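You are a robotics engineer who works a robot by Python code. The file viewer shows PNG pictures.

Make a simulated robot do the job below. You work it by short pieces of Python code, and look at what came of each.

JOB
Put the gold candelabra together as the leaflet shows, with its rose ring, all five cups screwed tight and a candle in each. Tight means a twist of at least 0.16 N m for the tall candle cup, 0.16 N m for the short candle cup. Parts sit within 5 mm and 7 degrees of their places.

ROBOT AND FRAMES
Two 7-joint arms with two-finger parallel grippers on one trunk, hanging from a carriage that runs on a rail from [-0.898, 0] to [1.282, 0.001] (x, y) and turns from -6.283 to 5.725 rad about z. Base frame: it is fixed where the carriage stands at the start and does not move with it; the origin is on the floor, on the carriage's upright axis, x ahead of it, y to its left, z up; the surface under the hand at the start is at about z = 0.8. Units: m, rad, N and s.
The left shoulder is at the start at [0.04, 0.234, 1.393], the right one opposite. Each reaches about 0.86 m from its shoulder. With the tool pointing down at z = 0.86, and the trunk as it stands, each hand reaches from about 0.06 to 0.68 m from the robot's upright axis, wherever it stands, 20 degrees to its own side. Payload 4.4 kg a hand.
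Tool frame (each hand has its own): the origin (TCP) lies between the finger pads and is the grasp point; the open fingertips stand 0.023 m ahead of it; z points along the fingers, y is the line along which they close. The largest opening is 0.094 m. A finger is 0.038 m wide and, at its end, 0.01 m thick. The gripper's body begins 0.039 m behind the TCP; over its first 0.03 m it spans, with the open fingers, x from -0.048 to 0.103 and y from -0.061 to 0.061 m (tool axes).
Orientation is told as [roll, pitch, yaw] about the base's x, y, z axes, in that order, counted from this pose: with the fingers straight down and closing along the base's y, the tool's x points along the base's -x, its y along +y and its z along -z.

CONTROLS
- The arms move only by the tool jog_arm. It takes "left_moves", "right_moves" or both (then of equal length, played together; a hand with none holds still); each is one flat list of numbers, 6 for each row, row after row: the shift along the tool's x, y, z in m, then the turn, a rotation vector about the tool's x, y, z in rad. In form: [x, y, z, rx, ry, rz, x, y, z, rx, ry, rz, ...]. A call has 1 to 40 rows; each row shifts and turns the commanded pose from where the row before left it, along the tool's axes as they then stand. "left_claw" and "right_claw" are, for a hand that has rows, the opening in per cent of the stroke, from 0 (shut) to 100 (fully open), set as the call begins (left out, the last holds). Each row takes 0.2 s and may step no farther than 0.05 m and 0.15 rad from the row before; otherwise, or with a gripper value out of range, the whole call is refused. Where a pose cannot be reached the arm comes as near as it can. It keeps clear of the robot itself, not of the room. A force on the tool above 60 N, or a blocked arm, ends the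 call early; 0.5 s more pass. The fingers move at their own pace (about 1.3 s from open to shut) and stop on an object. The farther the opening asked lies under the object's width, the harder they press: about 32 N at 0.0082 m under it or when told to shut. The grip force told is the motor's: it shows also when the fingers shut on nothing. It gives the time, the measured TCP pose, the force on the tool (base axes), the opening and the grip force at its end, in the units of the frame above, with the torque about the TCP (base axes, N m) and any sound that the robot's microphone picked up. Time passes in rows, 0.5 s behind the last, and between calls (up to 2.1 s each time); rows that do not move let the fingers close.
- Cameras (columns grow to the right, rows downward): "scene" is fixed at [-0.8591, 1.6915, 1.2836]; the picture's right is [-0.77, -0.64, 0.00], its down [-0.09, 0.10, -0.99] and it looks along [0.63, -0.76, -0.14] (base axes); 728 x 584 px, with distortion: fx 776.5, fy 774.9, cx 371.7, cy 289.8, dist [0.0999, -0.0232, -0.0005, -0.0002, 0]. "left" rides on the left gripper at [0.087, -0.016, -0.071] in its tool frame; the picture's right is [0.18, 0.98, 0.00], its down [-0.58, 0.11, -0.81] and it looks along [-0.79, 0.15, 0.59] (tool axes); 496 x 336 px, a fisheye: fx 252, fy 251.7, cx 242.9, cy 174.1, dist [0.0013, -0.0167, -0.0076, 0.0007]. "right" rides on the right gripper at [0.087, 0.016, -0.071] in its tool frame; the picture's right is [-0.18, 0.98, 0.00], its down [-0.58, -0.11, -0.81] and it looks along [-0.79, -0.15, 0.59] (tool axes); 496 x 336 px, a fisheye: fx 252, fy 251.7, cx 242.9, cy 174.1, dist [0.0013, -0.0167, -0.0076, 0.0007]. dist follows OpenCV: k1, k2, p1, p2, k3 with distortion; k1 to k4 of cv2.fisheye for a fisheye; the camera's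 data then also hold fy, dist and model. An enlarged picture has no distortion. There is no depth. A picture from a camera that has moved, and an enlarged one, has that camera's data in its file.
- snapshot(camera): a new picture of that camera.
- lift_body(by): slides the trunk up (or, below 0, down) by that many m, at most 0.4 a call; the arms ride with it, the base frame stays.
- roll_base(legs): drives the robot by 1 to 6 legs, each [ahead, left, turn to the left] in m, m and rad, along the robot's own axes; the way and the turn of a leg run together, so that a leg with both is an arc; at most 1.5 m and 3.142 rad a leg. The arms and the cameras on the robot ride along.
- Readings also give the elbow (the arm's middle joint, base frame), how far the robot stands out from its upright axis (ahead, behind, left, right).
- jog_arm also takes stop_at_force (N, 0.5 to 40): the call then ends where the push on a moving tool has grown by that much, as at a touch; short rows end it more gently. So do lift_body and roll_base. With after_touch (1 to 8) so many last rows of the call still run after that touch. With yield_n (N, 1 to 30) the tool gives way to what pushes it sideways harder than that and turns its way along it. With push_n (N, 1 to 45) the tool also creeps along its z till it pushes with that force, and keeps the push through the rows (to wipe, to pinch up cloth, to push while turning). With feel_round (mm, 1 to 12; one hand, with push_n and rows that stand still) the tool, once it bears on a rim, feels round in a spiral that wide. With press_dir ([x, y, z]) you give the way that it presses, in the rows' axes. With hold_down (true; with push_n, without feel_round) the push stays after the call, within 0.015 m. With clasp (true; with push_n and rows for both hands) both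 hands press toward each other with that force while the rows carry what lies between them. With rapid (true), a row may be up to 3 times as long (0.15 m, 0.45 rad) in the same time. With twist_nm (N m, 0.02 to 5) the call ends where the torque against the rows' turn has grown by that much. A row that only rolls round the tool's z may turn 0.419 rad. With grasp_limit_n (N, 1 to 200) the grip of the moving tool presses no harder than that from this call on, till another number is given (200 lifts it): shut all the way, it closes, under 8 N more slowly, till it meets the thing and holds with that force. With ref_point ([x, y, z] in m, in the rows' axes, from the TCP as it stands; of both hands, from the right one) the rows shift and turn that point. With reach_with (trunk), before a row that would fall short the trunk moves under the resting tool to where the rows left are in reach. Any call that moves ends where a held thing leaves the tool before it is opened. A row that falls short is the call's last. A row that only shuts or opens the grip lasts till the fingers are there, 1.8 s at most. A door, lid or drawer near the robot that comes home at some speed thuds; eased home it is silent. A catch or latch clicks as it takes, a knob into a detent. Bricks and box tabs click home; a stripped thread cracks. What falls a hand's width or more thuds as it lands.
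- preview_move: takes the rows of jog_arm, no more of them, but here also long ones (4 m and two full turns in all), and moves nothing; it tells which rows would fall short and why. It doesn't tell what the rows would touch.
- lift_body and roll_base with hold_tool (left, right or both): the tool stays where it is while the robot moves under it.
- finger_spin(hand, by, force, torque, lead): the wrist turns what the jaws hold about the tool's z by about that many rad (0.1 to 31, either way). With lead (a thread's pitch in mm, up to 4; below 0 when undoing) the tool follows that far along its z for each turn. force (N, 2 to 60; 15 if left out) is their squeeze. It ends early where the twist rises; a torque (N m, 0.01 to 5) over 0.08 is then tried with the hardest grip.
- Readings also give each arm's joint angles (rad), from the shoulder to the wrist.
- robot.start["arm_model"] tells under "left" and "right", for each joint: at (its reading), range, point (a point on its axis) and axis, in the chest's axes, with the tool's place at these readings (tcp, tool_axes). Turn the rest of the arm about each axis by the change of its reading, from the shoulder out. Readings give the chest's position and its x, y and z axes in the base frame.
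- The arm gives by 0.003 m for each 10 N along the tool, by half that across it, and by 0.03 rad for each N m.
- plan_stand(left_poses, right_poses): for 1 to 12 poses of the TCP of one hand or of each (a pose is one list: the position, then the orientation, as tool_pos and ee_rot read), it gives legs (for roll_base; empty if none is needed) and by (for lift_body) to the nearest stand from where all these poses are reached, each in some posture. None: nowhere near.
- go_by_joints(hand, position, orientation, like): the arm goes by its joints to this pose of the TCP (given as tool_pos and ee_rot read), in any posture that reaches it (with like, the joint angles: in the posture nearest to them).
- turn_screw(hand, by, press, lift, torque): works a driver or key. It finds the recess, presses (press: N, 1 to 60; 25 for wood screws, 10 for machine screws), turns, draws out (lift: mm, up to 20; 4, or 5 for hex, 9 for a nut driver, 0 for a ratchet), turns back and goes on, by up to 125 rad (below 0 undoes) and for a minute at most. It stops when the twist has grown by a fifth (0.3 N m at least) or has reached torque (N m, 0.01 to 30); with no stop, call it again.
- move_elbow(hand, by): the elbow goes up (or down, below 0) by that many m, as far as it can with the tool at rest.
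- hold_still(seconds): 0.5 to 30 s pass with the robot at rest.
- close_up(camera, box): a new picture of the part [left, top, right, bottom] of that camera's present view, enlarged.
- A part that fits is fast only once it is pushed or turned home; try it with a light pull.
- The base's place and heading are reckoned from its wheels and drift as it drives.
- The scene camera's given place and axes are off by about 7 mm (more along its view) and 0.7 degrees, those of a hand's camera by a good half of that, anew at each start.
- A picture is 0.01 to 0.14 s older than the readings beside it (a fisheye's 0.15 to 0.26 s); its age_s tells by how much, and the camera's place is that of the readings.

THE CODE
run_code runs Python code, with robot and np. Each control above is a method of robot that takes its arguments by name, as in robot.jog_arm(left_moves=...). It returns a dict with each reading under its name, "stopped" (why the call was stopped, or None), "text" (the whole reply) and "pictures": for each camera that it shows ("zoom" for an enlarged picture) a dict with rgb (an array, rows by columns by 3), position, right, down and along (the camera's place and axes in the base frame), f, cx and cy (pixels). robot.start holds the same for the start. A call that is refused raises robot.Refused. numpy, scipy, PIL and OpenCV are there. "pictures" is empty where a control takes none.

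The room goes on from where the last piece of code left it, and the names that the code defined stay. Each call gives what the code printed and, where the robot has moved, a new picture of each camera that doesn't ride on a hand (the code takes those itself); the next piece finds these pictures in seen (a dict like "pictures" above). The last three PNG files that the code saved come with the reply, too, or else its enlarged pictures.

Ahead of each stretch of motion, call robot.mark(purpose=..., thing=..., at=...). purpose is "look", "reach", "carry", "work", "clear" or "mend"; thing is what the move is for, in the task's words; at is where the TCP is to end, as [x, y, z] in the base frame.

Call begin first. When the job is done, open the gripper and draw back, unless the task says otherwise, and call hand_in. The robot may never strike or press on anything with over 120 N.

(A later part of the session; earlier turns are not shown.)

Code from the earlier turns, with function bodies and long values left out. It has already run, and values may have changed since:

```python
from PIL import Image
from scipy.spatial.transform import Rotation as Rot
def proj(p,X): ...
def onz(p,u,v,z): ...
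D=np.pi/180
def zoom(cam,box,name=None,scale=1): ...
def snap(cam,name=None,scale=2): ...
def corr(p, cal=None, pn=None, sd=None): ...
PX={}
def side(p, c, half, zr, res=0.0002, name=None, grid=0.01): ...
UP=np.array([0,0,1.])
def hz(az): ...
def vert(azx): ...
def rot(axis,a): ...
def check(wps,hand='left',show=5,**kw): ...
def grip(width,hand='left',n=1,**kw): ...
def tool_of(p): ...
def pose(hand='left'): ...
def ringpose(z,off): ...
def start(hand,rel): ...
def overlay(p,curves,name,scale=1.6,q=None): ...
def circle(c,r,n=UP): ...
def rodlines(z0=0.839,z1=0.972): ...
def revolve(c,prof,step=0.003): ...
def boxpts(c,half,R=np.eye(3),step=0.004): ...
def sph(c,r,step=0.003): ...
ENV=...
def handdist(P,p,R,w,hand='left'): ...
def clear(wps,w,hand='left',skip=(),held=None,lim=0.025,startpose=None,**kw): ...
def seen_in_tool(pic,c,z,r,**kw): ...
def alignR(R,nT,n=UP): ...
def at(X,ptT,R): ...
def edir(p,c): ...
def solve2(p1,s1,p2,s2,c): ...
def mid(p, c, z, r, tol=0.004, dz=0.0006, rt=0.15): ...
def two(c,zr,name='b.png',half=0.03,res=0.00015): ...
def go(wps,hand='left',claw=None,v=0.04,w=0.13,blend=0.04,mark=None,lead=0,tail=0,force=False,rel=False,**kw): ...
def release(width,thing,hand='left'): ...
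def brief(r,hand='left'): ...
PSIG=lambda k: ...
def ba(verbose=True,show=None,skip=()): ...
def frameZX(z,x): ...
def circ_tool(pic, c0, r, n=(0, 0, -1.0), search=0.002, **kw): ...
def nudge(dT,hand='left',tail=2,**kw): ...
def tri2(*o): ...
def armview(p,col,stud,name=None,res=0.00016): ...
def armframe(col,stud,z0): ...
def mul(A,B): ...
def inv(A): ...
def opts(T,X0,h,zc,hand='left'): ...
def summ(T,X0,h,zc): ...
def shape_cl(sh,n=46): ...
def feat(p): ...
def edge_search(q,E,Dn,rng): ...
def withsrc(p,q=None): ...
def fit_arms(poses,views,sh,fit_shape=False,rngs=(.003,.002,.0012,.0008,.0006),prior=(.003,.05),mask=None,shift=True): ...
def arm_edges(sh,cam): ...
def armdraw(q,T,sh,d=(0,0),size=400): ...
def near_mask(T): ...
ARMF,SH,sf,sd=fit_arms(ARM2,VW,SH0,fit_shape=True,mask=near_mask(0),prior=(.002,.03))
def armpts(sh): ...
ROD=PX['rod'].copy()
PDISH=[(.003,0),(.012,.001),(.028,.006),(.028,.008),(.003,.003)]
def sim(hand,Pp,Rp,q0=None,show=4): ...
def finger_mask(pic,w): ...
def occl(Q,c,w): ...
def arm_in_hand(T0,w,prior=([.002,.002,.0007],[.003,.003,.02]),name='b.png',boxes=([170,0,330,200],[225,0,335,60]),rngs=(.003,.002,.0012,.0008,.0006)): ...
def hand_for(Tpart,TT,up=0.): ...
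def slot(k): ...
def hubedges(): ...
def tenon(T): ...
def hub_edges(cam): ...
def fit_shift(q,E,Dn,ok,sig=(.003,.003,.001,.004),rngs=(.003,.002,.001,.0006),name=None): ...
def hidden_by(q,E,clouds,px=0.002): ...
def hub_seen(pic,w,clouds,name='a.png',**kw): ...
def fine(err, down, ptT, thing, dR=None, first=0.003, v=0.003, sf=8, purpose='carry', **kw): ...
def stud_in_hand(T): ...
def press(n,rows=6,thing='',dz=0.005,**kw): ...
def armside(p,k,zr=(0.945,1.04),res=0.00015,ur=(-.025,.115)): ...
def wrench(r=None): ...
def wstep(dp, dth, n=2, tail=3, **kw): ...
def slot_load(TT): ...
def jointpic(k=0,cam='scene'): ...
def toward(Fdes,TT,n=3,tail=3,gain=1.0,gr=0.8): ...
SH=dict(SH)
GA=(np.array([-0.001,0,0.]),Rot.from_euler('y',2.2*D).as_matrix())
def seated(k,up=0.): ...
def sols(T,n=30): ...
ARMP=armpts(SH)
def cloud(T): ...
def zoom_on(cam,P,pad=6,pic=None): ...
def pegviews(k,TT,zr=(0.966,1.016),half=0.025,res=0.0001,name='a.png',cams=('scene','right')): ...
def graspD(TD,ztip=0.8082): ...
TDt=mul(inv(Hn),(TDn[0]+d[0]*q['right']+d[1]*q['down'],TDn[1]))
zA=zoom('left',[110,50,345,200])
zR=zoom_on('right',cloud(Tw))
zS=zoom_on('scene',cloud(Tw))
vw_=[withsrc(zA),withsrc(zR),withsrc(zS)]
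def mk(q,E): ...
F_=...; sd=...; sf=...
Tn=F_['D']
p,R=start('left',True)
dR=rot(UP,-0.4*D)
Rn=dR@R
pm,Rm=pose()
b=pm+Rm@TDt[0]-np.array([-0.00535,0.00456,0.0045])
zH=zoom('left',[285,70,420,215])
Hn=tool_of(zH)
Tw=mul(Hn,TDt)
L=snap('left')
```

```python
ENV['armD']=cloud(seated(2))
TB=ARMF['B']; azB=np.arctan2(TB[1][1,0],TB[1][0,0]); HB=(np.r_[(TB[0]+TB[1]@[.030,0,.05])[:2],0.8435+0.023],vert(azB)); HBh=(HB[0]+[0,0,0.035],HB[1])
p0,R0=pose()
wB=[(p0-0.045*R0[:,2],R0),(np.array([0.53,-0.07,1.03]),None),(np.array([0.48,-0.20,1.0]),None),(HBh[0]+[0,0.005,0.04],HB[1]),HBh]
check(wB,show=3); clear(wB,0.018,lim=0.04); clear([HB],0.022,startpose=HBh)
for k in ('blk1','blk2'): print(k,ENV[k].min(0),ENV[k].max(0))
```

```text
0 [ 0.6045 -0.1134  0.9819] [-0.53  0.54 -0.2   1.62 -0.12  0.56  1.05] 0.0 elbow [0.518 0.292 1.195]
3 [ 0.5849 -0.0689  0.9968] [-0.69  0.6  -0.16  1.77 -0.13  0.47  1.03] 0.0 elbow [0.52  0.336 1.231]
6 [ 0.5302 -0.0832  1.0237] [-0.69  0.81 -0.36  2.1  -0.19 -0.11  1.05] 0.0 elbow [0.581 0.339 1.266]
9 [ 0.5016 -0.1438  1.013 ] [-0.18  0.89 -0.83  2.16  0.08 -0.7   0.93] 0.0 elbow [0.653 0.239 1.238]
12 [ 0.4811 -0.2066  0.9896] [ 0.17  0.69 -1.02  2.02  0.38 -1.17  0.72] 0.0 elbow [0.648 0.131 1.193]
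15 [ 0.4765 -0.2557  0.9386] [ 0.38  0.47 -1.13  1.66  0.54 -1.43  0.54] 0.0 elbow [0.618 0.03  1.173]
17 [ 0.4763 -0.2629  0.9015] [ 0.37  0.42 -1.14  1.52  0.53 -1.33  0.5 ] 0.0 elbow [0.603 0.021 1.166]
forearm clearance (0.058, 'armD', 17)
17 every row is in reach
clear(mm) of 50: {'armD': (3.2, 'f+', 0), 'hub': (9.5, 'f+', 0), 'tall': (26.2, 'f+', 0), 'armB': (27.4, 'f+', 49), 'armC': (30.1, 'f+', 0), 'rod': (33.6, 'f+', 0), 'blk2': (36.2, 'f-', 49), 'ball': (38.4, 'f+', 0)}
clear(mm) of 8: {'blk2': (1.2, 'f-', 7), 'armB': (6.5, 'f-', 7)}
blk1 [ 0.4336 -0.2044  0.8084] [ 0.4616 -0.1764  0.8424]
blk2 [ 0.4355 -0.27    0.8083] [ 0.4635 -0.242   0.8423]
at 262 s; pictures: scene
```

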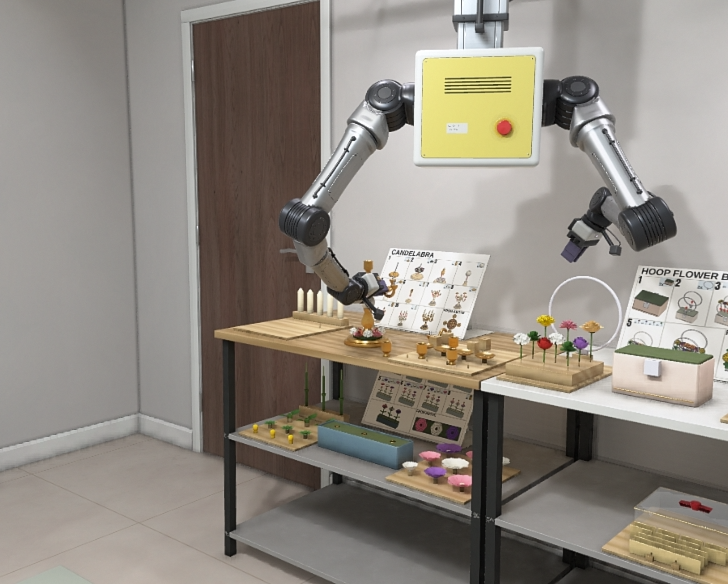

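```python
clear(wB[1:],0.018,startpose=wB[0],lim=0.045)
release(0.018,'arm')
p0,R0=pose(); wB[0]=(p0-0.05*R0[:,2],R0); wB[1]=(np.array([0.52,-0.06,1.04]),None); wB[2]=(np.array([0.47,-0.19,1.02]),None)
clear(wB[1:],0.018,startpose=wB[0],lim=0.045)
r=go(wB,mark=('reach','arm'),v=0.035,tail=2)
L=snap('left'); Image.fromarray(L['rgb']).resize((992,672)).save('a.png')
zB=zoom_on('left',cloud(TB)); sB=zoom_on('scene',cloud(TB)); rB=zoom_on('right',cloud(TB)); vwB=[withsrc(zB),withsrc(sB)]
Hn=tool_of(zB)
def mk(q,E): return ~occl((E-Hn[0])@Hn[1],(q['position']-Hn[0])@Hn[1],0.018)*1.0*(np.linalg.norm(E-Hn[0],axis=1)<1)*~hidden_by(q,E,[ENV['blk1'],ENV['blk2']],px=0.003 if q['src'] is zB else 0.00025)
F_,_,sf,sd=fit_arms({'B':TB},{'B':vwB},SH,mask=mk,prior=([.003,.003,.001],[.01,.01,.03]))
TBn=F_['B']; print('B change',np.round((TBn[0]-TB[0])*1000,1),np.round(Rot.from_matrix(TB[1].T@TBn[1]).as_rotvec()/D,2),[np.round(a*1000,1) for a in sf.values()],np.round(sd[:6]*1000,1))
Image.fromarray(np.hstack([armdraw(q,TBn,SH,sf[('B',id(q))],size=600) for q in vwB])).save('b.png')
s=snap('scene'); uv=proj(corr(s),np.array([ROD[0],ROD[1],0.99])); Image.fromarray(zoom('scene',[uv[0]-45,uv[1]-32,uv[0]+45,uv[1]+32])['rgb']).save('c.png')
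```

```text
clear(mm) of 46: {'armD': (13.8, 'f+', 14), 'hub': (20.1, 'f+', 0), 'armB': (27.4, 'f+', 45), 'blk2': (36.2, 'f-', 45)}
t 262.8 stop:  | p [ 0.6045 -0.1134  0.9818] rpy [-82.6 -54.7  -5.3] F [-0.3, 0.3, -0.4] T [0.0, 0.0, 0.0] w 0.0185 0.0 
   q [-0.524, 0.538, -0.201, 1.618, -0.117, 0.56, 1.049] elbow [0.5201, 0.2927, 1.1932] chest z 1.4911
    {'left_mean force': [0.01, 0.36, 0.57]}
clear(mm) of 49: {'hub': (23.9, 'f+', 0), 'armB': (27.4, 'f+', 48), 'armD': (29.7, 'f-', 4), 'blk2': (36.2, 'f-', 48)}
t 266.7 stop:  | p [ 0.4753 -0.2631  0.9011] rpy [ -0.3   0.1 -88.2] F [0.8, 1.0, 0.4] T [0.0, -0.03, -0.02] w 0.0185 0.1 
   q [0.318, 0.389, -1.052, 1.52, 0.483, -1.363, 0.436] elbow [0.5901, 0.0299, 1.1568] chest z 1.4912
    {'left_mean force': [-0.06, -0.06, -0.51]}
   off aim mm [-1.  -0.2 -0.4] mrad [ 0.7  6.1 -2.5]
B change [-0.8 -0.   0.1] [-0.36 -0.11  0.23] [array([-1. ,  0.5]), array([-1.1,  0.2])] [0.5 0.4 0.4 1.7 1.8 1. ]
at 267 s; pictures: scene, a.png, b.png, c.png
```

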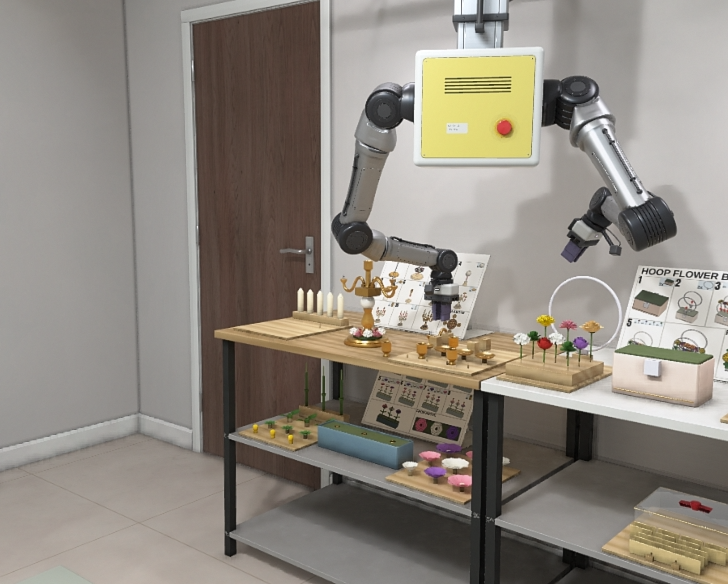

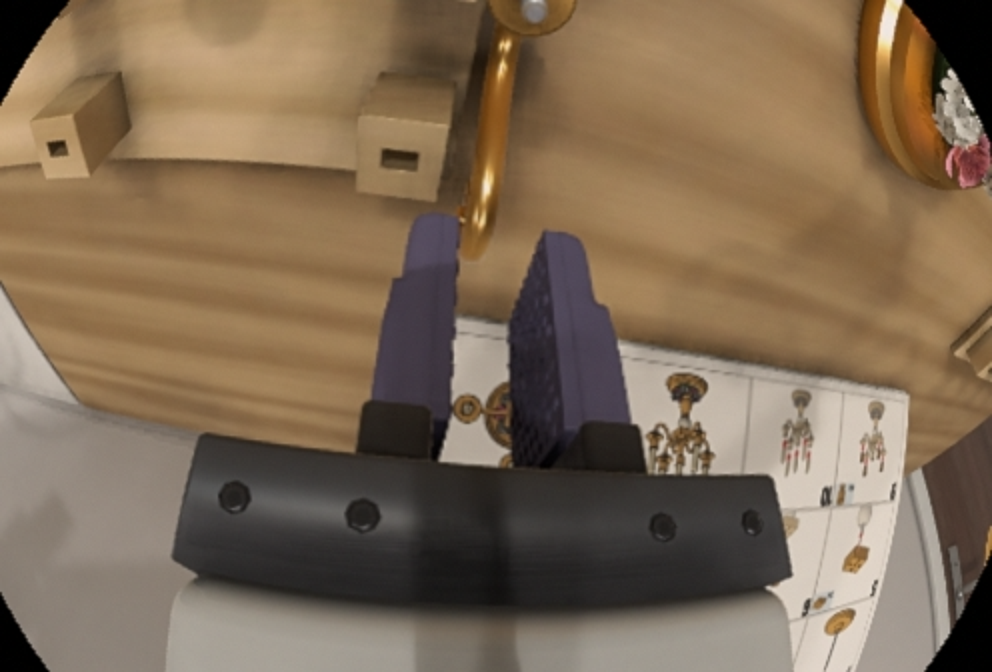

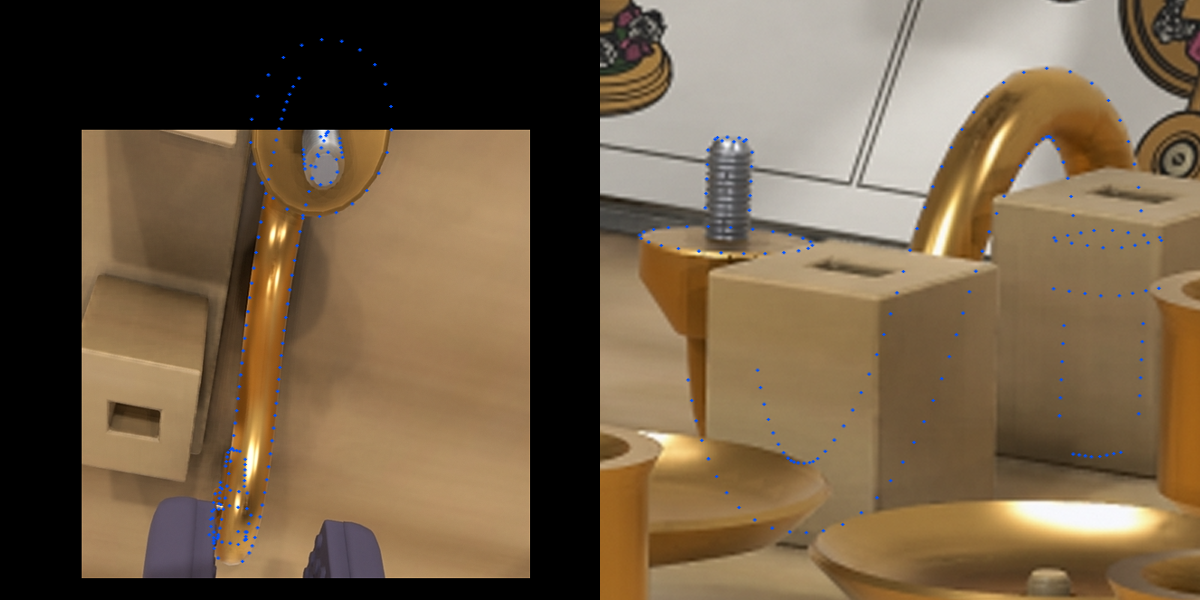

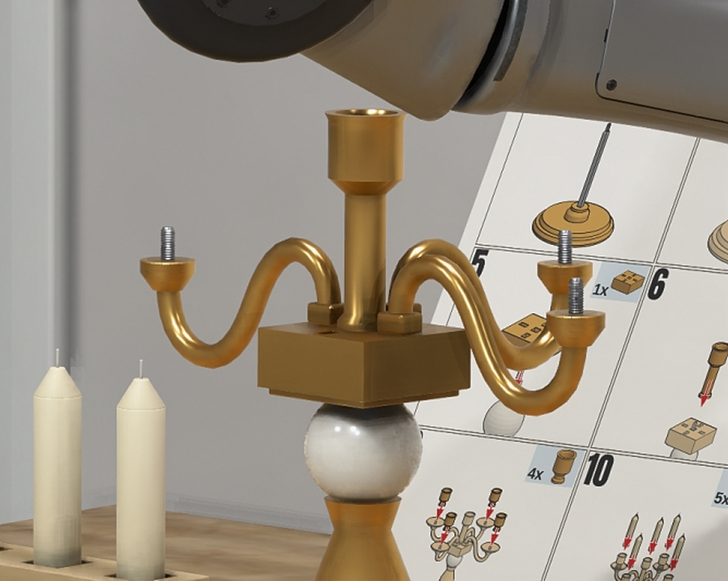

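```python
q=corr(L); Hn=tool_of(L)
for uv in ((437,200),(451,122),(358,192)):
    X=onz(q,(uv[0]-.5)/2,(uv[1]-.5)/2,0.8423); print(np.round(X,4),np.round((X-Hn[0])@Hn[1],4))
q=vwB[0]; d=sf[('B',id(q))]; sh_=d[0]*q['right']+d[1]*q['down']; a_=(TBn[0]+TBn[1]@[.04,0,.035])-q['position']; sh_=sh_-a_*sh_[2]/a_[2]
TBr=(TBn[0]+sh_,TBn[1]); print(sh_,mul(inv(Hn),TBr))
c=np.r_[Hn[0][:2],0.85]; sB2=zoom_on('scene',np.array([c+[-.04,-.03,-.03],c+[.04,.03,.05]])); rB2=zoom_on('right',np.array([c+[0,-.05,-.03],c+[0,.05,.05]]))
Image.fromarray(np.hstack([side(q_,c,0.04,(0.825,0.89),res=0.00012,grid=0.005) for q_ in (sB2,rB2)])).save('a.png')
```

```text
[ 0.4603 -0.2686  0.8423] [-0.0051 -0.0148  0.0589]
[ 0.4596 -0.2405  0.8423] [ 0.023  -0.0146  0.0589]
[ 0.4354 -0.27    0.8423] [-0.0057 -0.0397  0.0591]
[-0.0009 -0.0007  0.    ] (array([-0.0283, -0.0001,  0.1019]), array([[ 0.9988, -0.0062, -0.0485],
       [-0.0067, -0.9999, -0.0095],
       [-0.0485,  0.0098, -0.9988]]))
at 267 s; pictures: a.png
```

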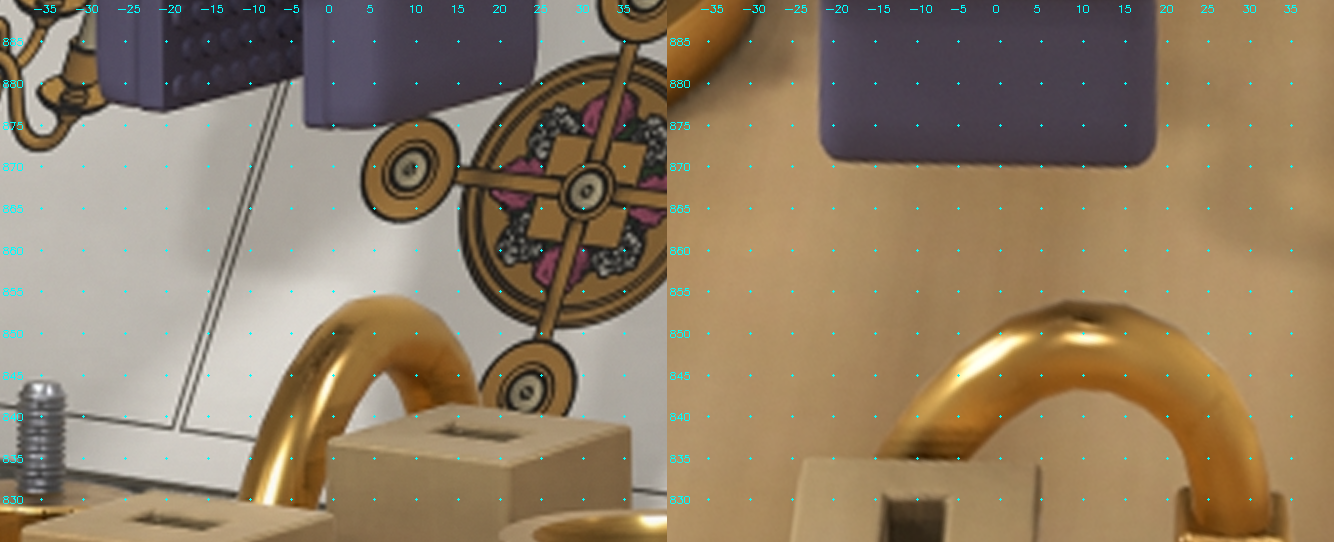

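```python
p0,R0=pose()
HB=(p0+R0@[-0.002,0,0]-[0,0,0.0345],vert(np.arctan2(TBr[1][1,0],TBr[1][0,0])))
r=go([HB],v=0.005,rel=True,mark=('reach','arm'),stop_at_force=4,tail=0)
r=grip(0.0,n=1)
sB2=zoom_on('scene',np.array([c+[-.04,-.03,-.03],c+[.04,.03,.05]])); rB2=zoom_on('right',np.array([c+[0,-.05,-.03],c+[0,.05,.05]]))
Image.fromarray(np.hstack([side(q_,c,0.04,(0.815,0.88),res=0.00012,grid=0.005) for q_ in (sB2,rB2)])).save('a.png')
Hn=pose(); TB0=mul(inv(Hn),TBr); print(TB0)
TBt=arm_in_hand(TB0,0.009,prior=([.002,.001,.001],[.015,.005,.02]))
```

```text
t 268.8 stop:  | p [ 0.4771 -0.265   0.8678] rpy [ -0.2   0.1 -87.8] F [-0.1, -0.2, -0.1] T [0.0, 0.04, 0.0] w 0.0185 0.1 
   q [0.323, 0.349, -1.075, 1.381, 0.475, -1.267, 0.415] elbow [0.577, 0.0244, 1.1549] chest z 1.4919
   off aim mm [1.7 0.  1.2] mrad [ 2.4  3.7 -0.5]
t 269.6 stop:  | p [ 0.4771 -0.2651  0.8678] rpy [ -0.2   0.1 -87.8] F [0.6, 0.0, -0.2] T [0.0, 0.01, -0.02] w 0.0086 32.6 
   q [0.323, 0.349, -1.075, 1.381, 0.475, -1.267, 0.415] elbow [0.577, 0.0244, 1.1549] chest z 1.4919
    {'left_mean force': [-0.11, 0.09, 0.25]}
(array([-0.0262, -0.0023,  0.0685]), array([[ 0.9989, -0.0004, -0.047 ],
       [-0.0007, -1.    , -0.0071],
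       [-0.047 ,  0.0071, -0.9989]]))
arm in hand [-0.0251 -0.0012  0.0683] change mm [ 1.1  1.1 -0.2] deg [ 2.24 -0.88  0.27] sd [0.2 0.1 0.3 2.1 3.  1.3]
at 270 s; pictures: scene, a.png, b.png
```

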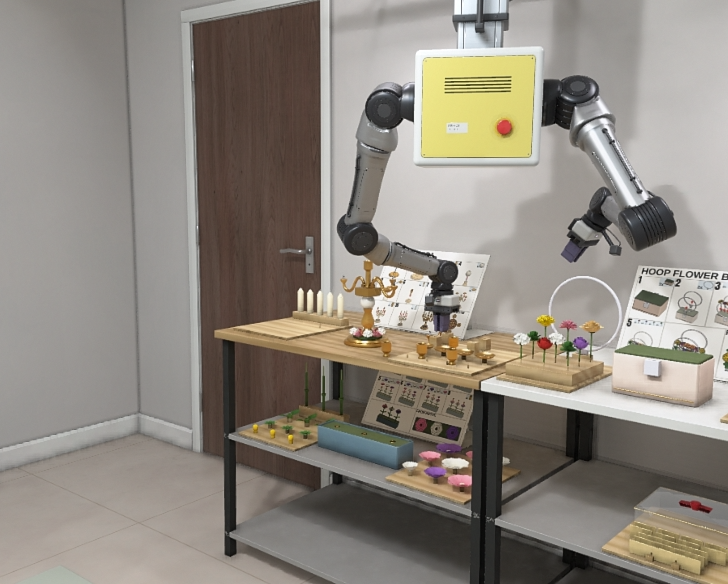

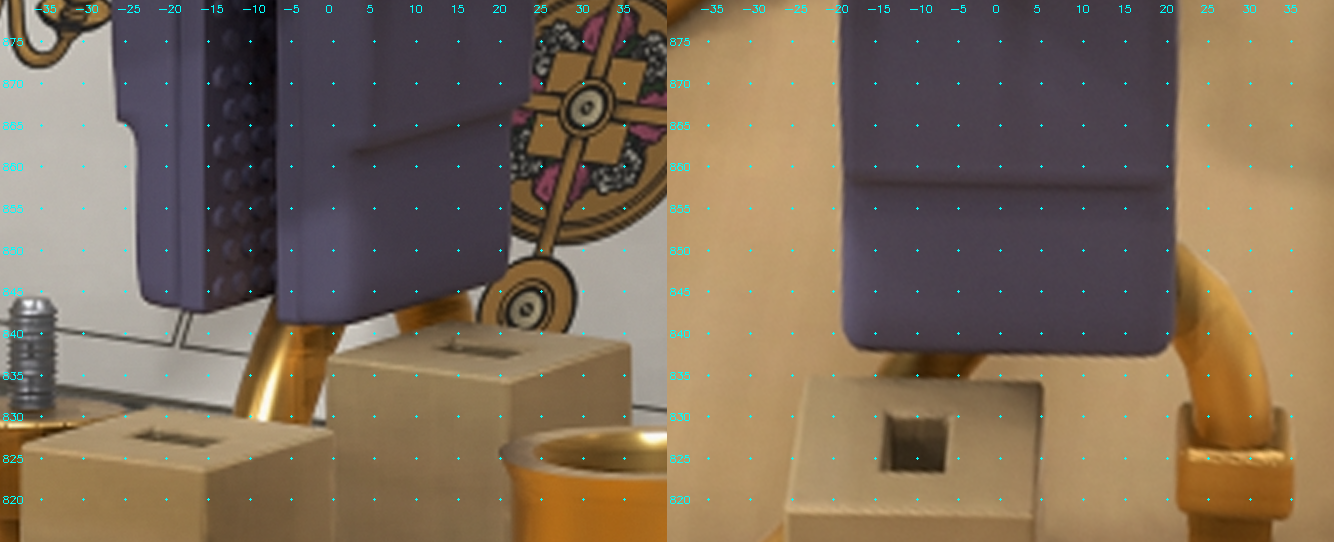

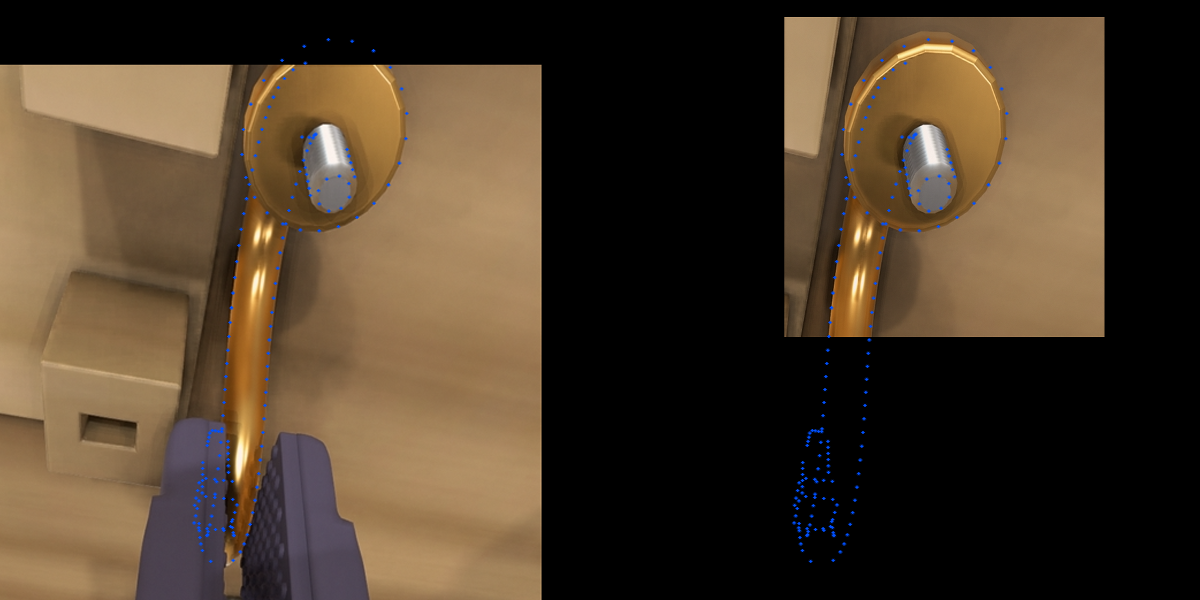

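```python
Rb=TB0[1]@Rot.from_euler('xz',[2.2*D,0.27*D]).as_matrix(); TBt=(np.array([-0.0258,-0.0012,0.0684]),Rb)
ENV.pop('armB'); heldB=ARMP@TBt[1].T+TBt[0]; u1=slot(1)[1][:,0]
H1=hand_for(seated(1,0.028),TBt); p0,R0=pose()
w1=[(p0+[0.002,0,0.08],R0),(np.array([0.51,-0.19,1.10]),None),(H1[0]+0.03*u1+[-0.04,0,0.05],H1[1]),(H1[0]+0.012*u1+[0,0,0.012],H1[1]),(H1[0]+0.003*u1+[0,0,0.002],H1[1])]
clear(w1,0.009,held=heldB); check(w1,show=0)
```

```text
clear(mm) of 64: {'held/blk1': (1.8, '', 0), 'blk2': (2.6, 'f-', 0), 'held/blk2': (7.0, '', 0), 'held/tall': (7.1, '', 63), 'held/hub': (8.2, '', 63), 'tall': (14.6, 'f+', 63), 'held/rod': (14.8, '', 63), 'held/armD': (15.1, '', 63), 'held/armA': (15.1, '', 63)}
forearm clearance (0.039, 'armD', 0)
15 every row is in reach
at 270 s; pictures: scene
```

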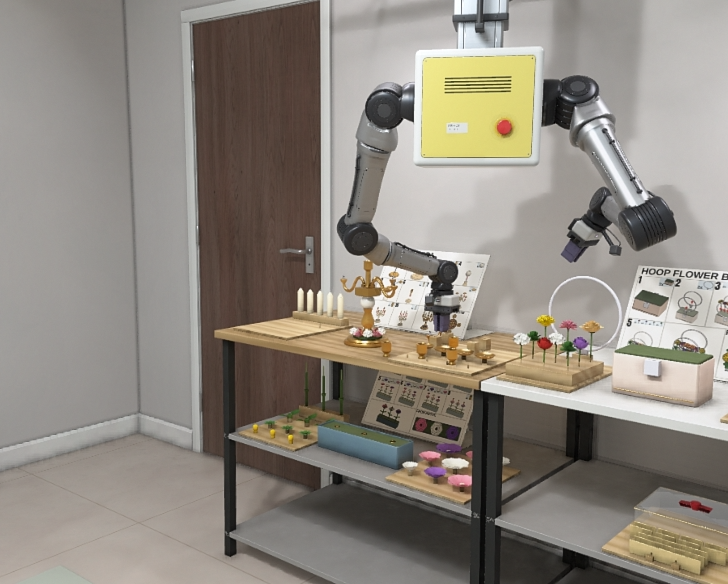

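```python
w1[0]=(p0+[0.008,0,0.08],R0)
r=go(w1,v=0.034,mark=('carry','arm'),tail=2)
PV=pegviews(1,TBt)
Hn=pose(); Tw=mul(Hn,TBt); zA=zoom('left',[170,0,330,200]); zR=zoom_on('right',cloud(Tw)); zS=zoom_on('scene',cloud(Tw)); vw_=[withsrc(zA),withsrc(zR),withsrc(zS)]
def mk(q,E): return ~occl((E-Hn[0])@Hn[1],(q['position']-Hn[0])@Hn[1],0.009)*1.0*(np.linalg.norm(E-Hn[0],axis=1)<1)*~hidden_by(q,E,[ENV['armD']],px=0.0005)
F_,_,sf,sd=fit_arms({'B':Tw},{'B':vw_},SH,mask=mk,prior=([.003,.003,.003],[.03,.03,.02]),rngs=(.004,.003,.002,.0012,.0008,.0006))
Tn=F_['B']; Tt=mul(Tn,GA); print('change',np.round((Tn[0]-Tw[0])*1000,1),'rel slot',np.round((Tt[0]-slot(1)[0])*1000,1),np.round(Rot.from_matrix(slot(1)[1].T@Tt[1]).as_rotvec()/D,2),[np.round(a*1000,1) for a in sf.values()],np.round(sd[:6]*1000,1))
Image.fromarray(np.hstack([armdraw(q,Tn,SH,sf[('B',id(q))],size=500) for q in vw_])).save('b.png')
```

```text
t 273.5 stop:  | p [ 0.6708 -0.086   1.0523] rpy [  1.7  -0.5 -95.8] F [0.2, -0.1, -0.4] T [-0.05, -0.03, -0.03] w 0.0086 31.8 
   q [0.12, 1.178, -0.799, 2.107, 0.833, -1.262, 0.223] elbow [0.7382, 0.2115, 1.331] chest z 1.491
    {'left_mean force': [0.06, -0.18, -0.37]}
   off aim mm [0.3 0.9 0.4] mrad [-0.8  1.9  1.4]
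scene right is [-0.763 -0.646  0.   ]
right right is [ 0.251 -0.968  0.   ]
peg by model rel. slot mm [ 0.5  3.9 30.4] [0.11 0.06 0.08]
change [ 0.9 -0.3  0.4] rel slot [ 1.4  3.5 30.9] [-0.38  0.66  0.04] [array([-0.7,  0.1]), array([1.5, 0.3]), array([ 0.3, -0.3])] [0.4 0.3 0.4 2.  0.7 1.1]
at 274 s; pictures: scene, a.png, b.png
```

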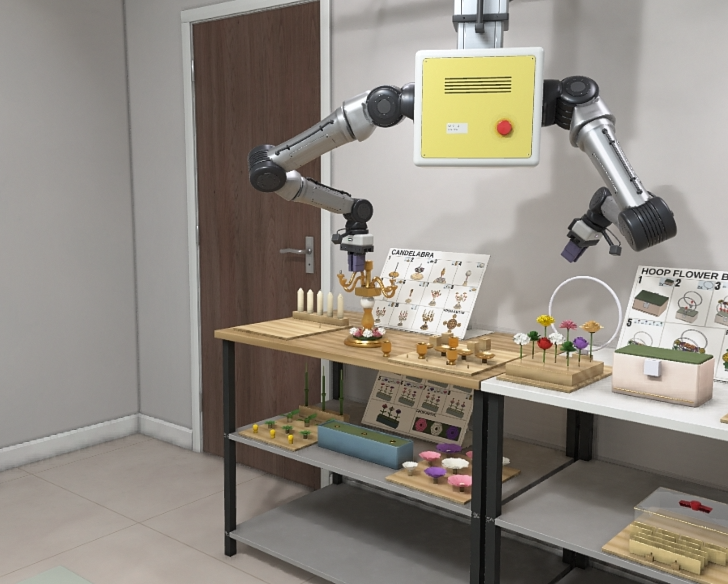

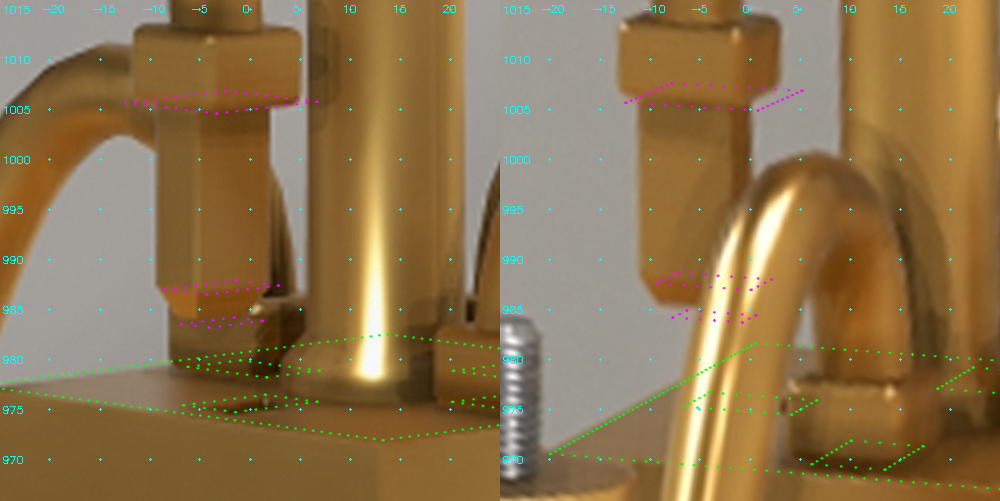

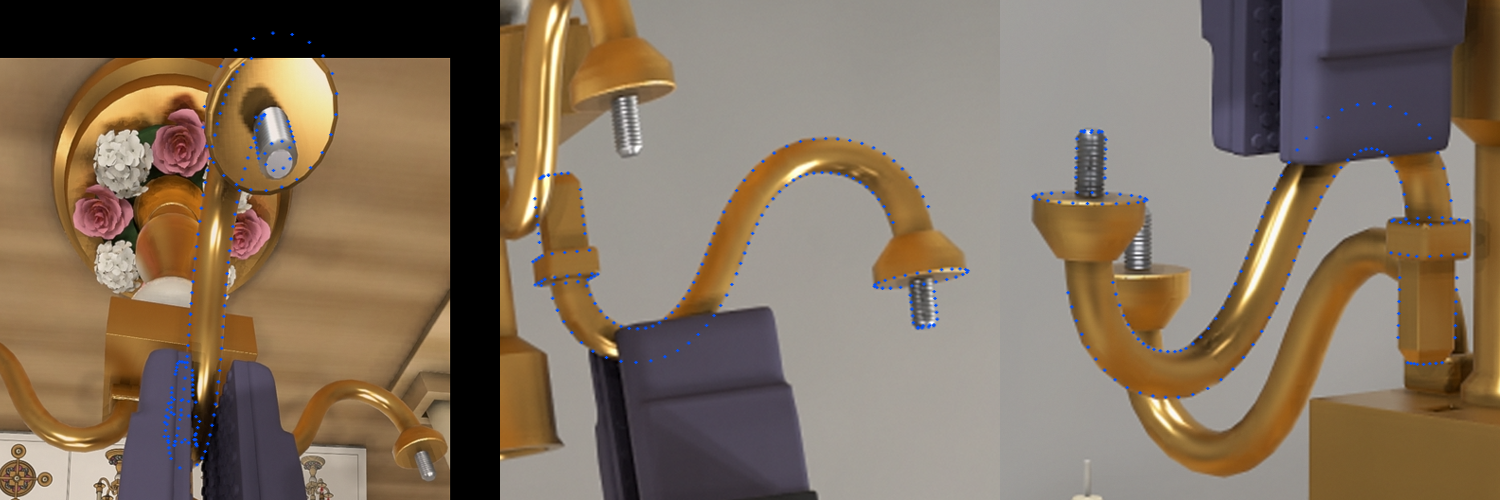

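```python
dR=slot(1)[1]@Rot.from_rotvec([0.3*D,-0.6*D,0]).as_matrix()@slot(1)[1].T
r=fine(np.array([0.00055,0.005]),0.034,TBt[0],'arm',dR=dR,first=0.004,v=0.004,sf=9,tail=1)
PV=pegviews(1,TBt)
```

```text
t 276.5 stop: stopped in row 13 (left hand): the force on the tool changed by as much as was asked; the commanded pose now lies on the row's line, as far along as the tool got | p [ 0.6711 -0.0916  1.0217] rpy [  1.5  -0.1 -95.9] F [-0.5, 1.0, 0.3] T [-0.03, 0.03, -0.02] w 0.0086 31.9 
   q [0.126, 1.114, -0.824, 2.019, 0.799, -1.246, 0.185] elbow [0.7293, 0.2043, 1.31] chest z 1.4909
   off aim mm [0.5 0.1 3.1] mrad [-3.  -0.4 -2.1]
scene right is [-0.763 -0.646  0.   ]
right right is [ 0.251 -0.968  0.   ]
peg by model rel. slot mm [ 0.5 -1.2 -0.4] [ 0.3  -0.41 -0.09]
at 277 s; pictures: scene, a.png
```

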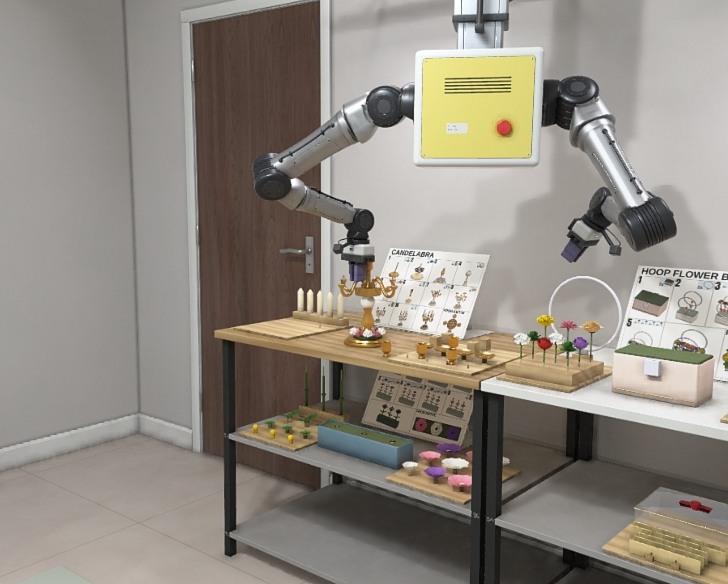

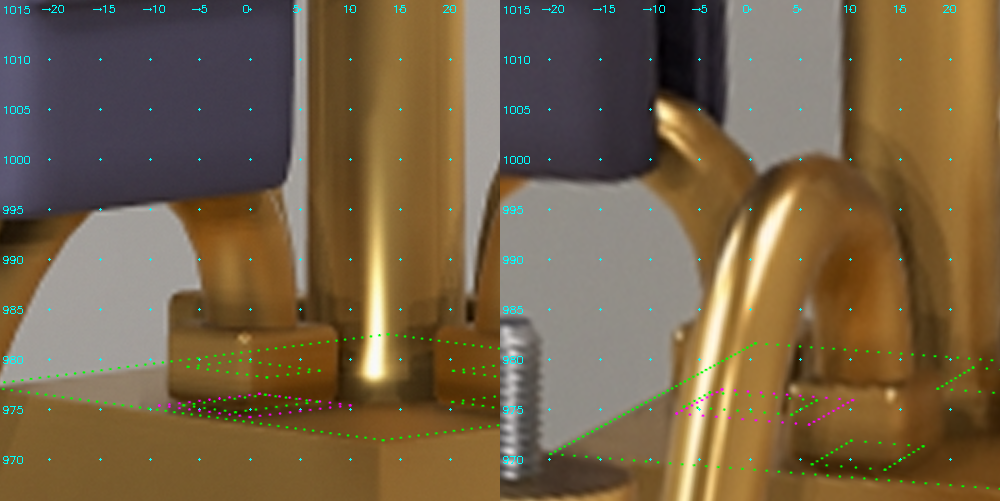

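```python
ENV['armB']=cloud(seated(1)); RV0=vert(0.)
d1=PX['dish1']; p0,R0=pose()
wp=[(p0+0.004*u1+[0,0,0.05],R0),(np.array([0.56,-0.06,1.075]),None),(np.array([0.45,-0.095,1.0]),RV0),(np.r_[d1[:2],0.885],RV0)]
clear(wp,0.02,lim=0.04); clear(wp[1:],0.07,startpose=wp[0],lim=0.04); check(wp+[(np.r_[d1[:2],0.843],RV0)],show=4); clear([(np.r_[d1[:2],0.843],RV0)],0.068,startpose=wp[-1])
```

```text
clear(mm) of 54: {'tall': (4.6, 'rail', 0), 'armB': (4.6, 'f-', 0), 'armD': (14.7, 'cam', 49), 'armA': (21.4, 'f+', 0), 'hub': (22.8, 'f-', 0), 'rod': (26.7, 'f+', 0), 'dish1': (32.0, 'f+', 53), 'cup1': (36.3, 'f-', 53), 'dish2': (37.7, 'f+', 53)}
clear(mm) of 49: {'tall': (9.6, 'f+', 6), 'armD': (14.7, 'cam', 44), 'cup1': (17.4, 'f-', 48), 'cup2': (29.5, 'f+', 48), 'blk1': (31.5, 'f+', 48), 'dish1': (32.8, 'f+', 48)}
0 [ 0.6711 -0.0916  1.0217] [ 0.12  1.11 -0.82  2.02  0.8  -1.24  0.19] 0.0 elbow [0.73  0.204 1.309]
4 [ 0.6335 -0.0783  1.0729] [ 0.13  1.2  -0.84  2.24  0.8  -1.32  0.11] 0.0 elbow [0.74  0.213 1.336]
8 [ 0.5526 -0.0654  1.0662] [ 0.14  1.1  -1.    2.36  0.63 -1.42 -0.19] 0.0 elbow [0.725 0.202 1.301]
12 [ 0.4828 -0.0846  1.0224] [ 0.21  0.89 -1.21  2.28  0.48 -1.48 -0.57] 0.0 elbow [0.693 0.16  1.24 ]
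16 [ 0.4339 -0.1029  0.9194] [ 0.21  0.68 -1.35  1.94  0.36 -1.33 -0.79] 0.0 elbow [0.643 0.124 1.189]
19 [ 0.427  -0.1063  0.843 ] [ 0.19  0.57 -1.37  1.65  0.32 -1.14 -0.83] 0.0 elbow [0.612 0.11  1.166]
forearm clearance (0.063, 'armD', 19)
19 every row is in reach
clear(mm) of 9: {'dish1': (6.0, 'f+', 6), 'cup1': (11.2, 'f-', 6), 'armD': (20.6, 'cam', 0), 'table': (21.0, '', 8), 'blk1': (22.1, 'f+', 8)}
at 277 s; pictures: scene
```

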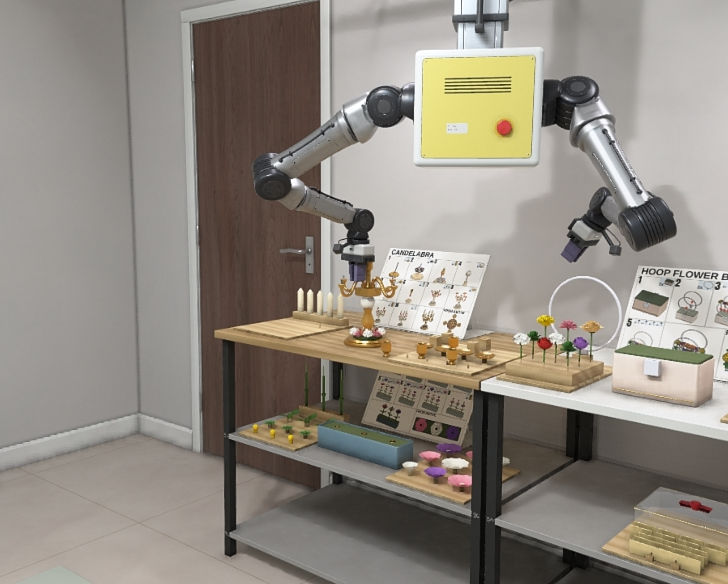

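```python
RV0=vert(17*D)
wp=[(p0+0.010*u1+[0,0,0.055],R0),(np.array([0.56,-0.05,1.075]),None),(np.array([0.445,-0.095,1.0]),RV0),(np.r_[d1[:2],0.878],RV0)]
clear(wp[1:],0.068,startpose=wp[0],lim=0.04); clear([(np.r_[d1[:2],0.843],RV0)],0.068,startpose=wp[-1])
release(0.02,'arm')
r=go(wp,claw=0.068,mark=('reach','dish'),tail=2)
L=snap('left'); Image.fromarray(L['rgb']).resize((992,672)).save('a.png')
zd=zoom_on('left',revolve(np.r_[d1[:2],0.822],PDISH),pad=8)
cc,rr,ct,_=seen_in_tool(zd,d1,0.830,0.028,band=0.001); print(cc,rr,ct)
c2,r2,ct2,_=seen_in_tool(zd,cc,0.827,0.0022,band=0.0005,search=0.002); print(c2,r2,ct2)
Image.fromarray(zd['rgb']).save('b.png')
sd_=zoom_on('scene',revolve(np.r_[d1[:2],0.822],PDISH),pad=8); rd_=zoom_on('right',revolve(np.r_[d1[:2],0.822],PDISH),pad=8)
Image.fromarray(np.vstack([side(q_,np.r_[cc[:2],0],0.045,(0.805,0.845),res=0.0001,grid=0.005) for q_ in (sd_,rd_)])).save('c.png')
```

```text
clear(mm) of 50: {'cup1': (15.5, 'f-', 49), 'tall': (19.1, 'f+', 6), 'armD': (25.3, 'f+', 26), 'dish1': (25.7, 'f-', 49), 'blk1': (27.6, 'f+', 49), 'dish2': (31.6, 'f-', 49), 'cup2': (37.6, 'f+', 49)}
clear(mm) of 8: {'dish1': (6.0, 'f-', 5), 'cup1': (11.3, 'f-', 5), 'dish2': (19.3, 'f-', 5), 'blk1': (21.0, 'f+', 7), 'table': (21.0, '', 7)}
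t 277.3 stop:  | p [ 0.6707 -0.0932  1.0215] rpy [  1.4  -0.1 -96. ] F [0.9, -0.6, -1.0] T [0.01, 0.0, 0.03] w 0.0195 0.1 
   q [0.127, 1.11, -0.826, 2.019, 0.798, -1.25, 0.187] elbow [0.7268, 0.2023, 1.3109] chest z 1.4909
    {'left_mean force': [0.07, 0.42, 0.02]}
t 281.0 stop:  | p [ 0.4256 -0.1052  0.8785] rpy [   0.1   -0.1 -163.1] F [0.6, -0.2, -0.4] T [0.0, 0.0, 0.0] w 0.0675 0.0 
   q [0.154, 0.611, -1.309, 1.791, 0.314, -1.243, -0.553] elbow [0.6176, 0.1269, 1.1729] chest z 1.491
    {'left_mean force': [-0.19, -0.15, -0.4]}
   off aim mm [-1.4  1.2  0.5] mrad [-1.8  1.  -1.6]
[ 0.4237 -0.1075  0.83  ] 0.029168000000000003 [-0.0024  0.0016  0.0485]
[ 0.4257 -0.1053  0.827 ] 0.00245 [0.0001 0.0001 0.0515]
at 281 s; pictures: scene, a.png, b.png, c.png
```

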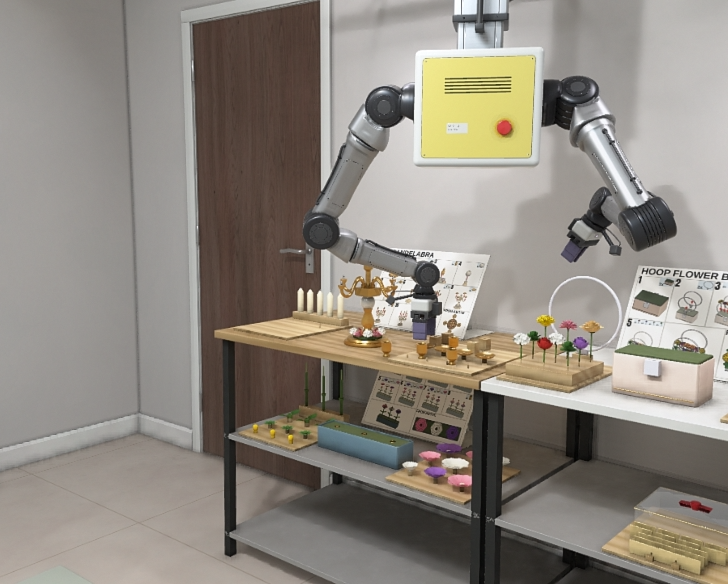

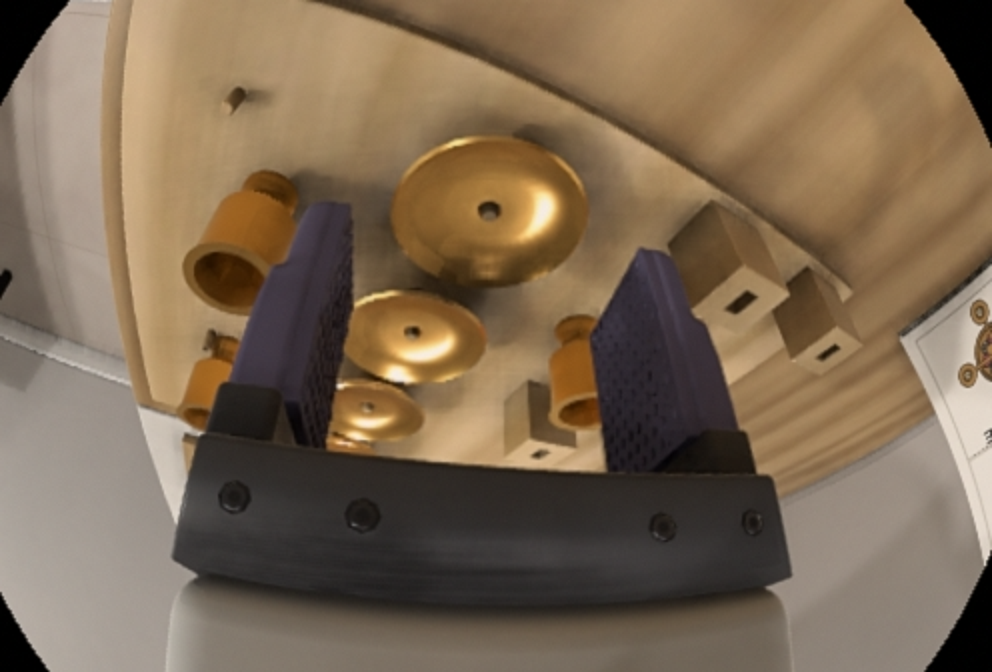

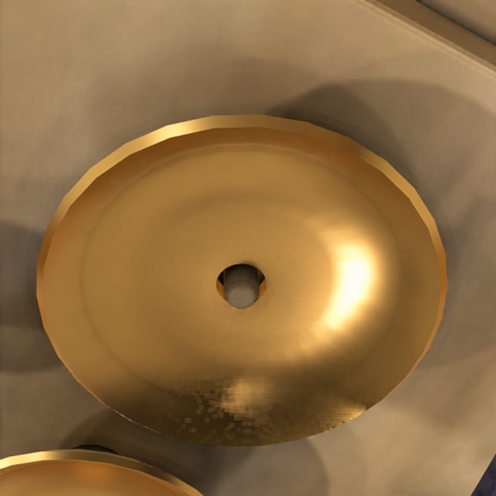

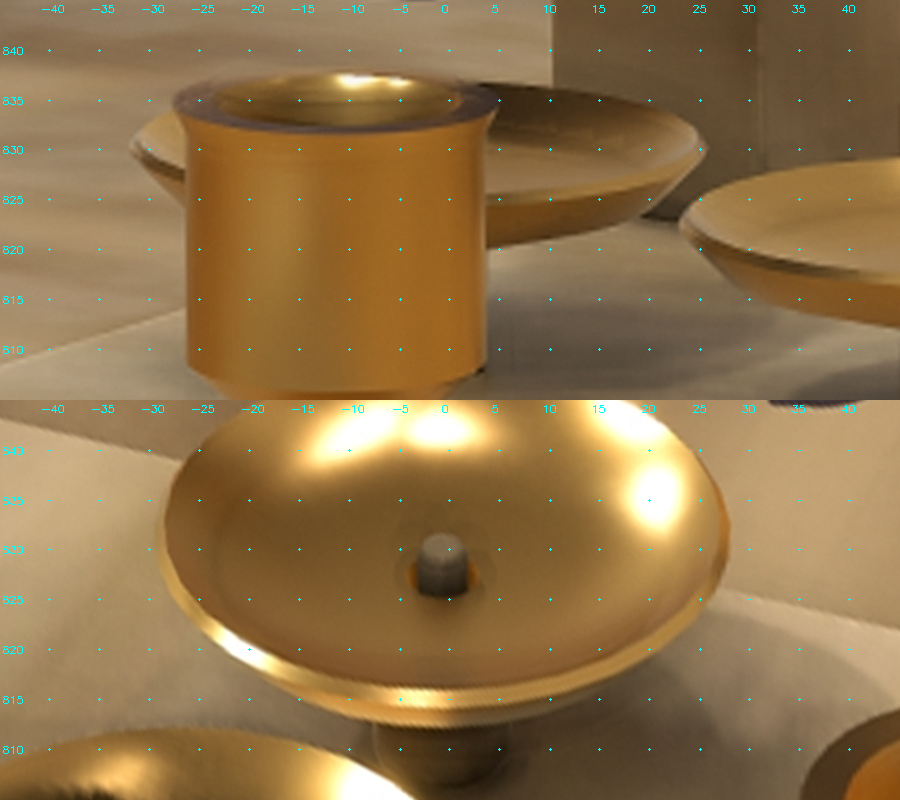

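```python
RD=0.0287; PDISH=[(0.0035,0),(0.011,0.0),(0.022,0.003),(RD,0.008),(0.0275,0.009),(0.0035,0.002)]
p0,R0=pose()
r=go([(p0+R0@[0,0.001,0]-[0,0,0.035],RV0)],v=0.02,rel=True,mark=('reach','dish'))
r=grip(0.0,n=1,grasp_limit_n=20)
L=snap('left'); Image.fromarray(L['rgb']).resize((992,672)).save('a.png')
zd=zoom('left',[170,70,330,230]); Image.fromarray(zd['rgb']).save('b.png')
```

```text
t 281.8 stop:  | p [ 0.4283 -0.106   0.8443] rpy [   0.1   -0.  -163.1] F [0.1, -0.2, -1.4] T [0.03, -0.02, 0.0] w 0.0675 0.0 
   q [0.148, 0.567, -1.316, 1.656, 0.307, -1.154, -0.576] elbow [0.6054, 0.1212, 1.1623] chest z 1.491
   off aim mm [2.4 0.2 0.9] mrad [-1.2 -0.2 -1.3]
t 283.0 stop:  | p [ 0.4275 -0.1068  0.8435] rpy [  -0.1    0.3 -163.1] F [-0.3, -0.4, -0.5] T [-0.01, 0.01, 0.0] w 0.0569 18.8 
   q [0.15, 0.564, -1.316, 1.656, 0.305, -1.164, -0.574] elbow [0.6033, 0.1181, 1.1623] chest z 1.491
    {'left_mean force': [0.21, 0.25, -0.14]}
at 283 s; pictures: scene, a.png, b.png
```

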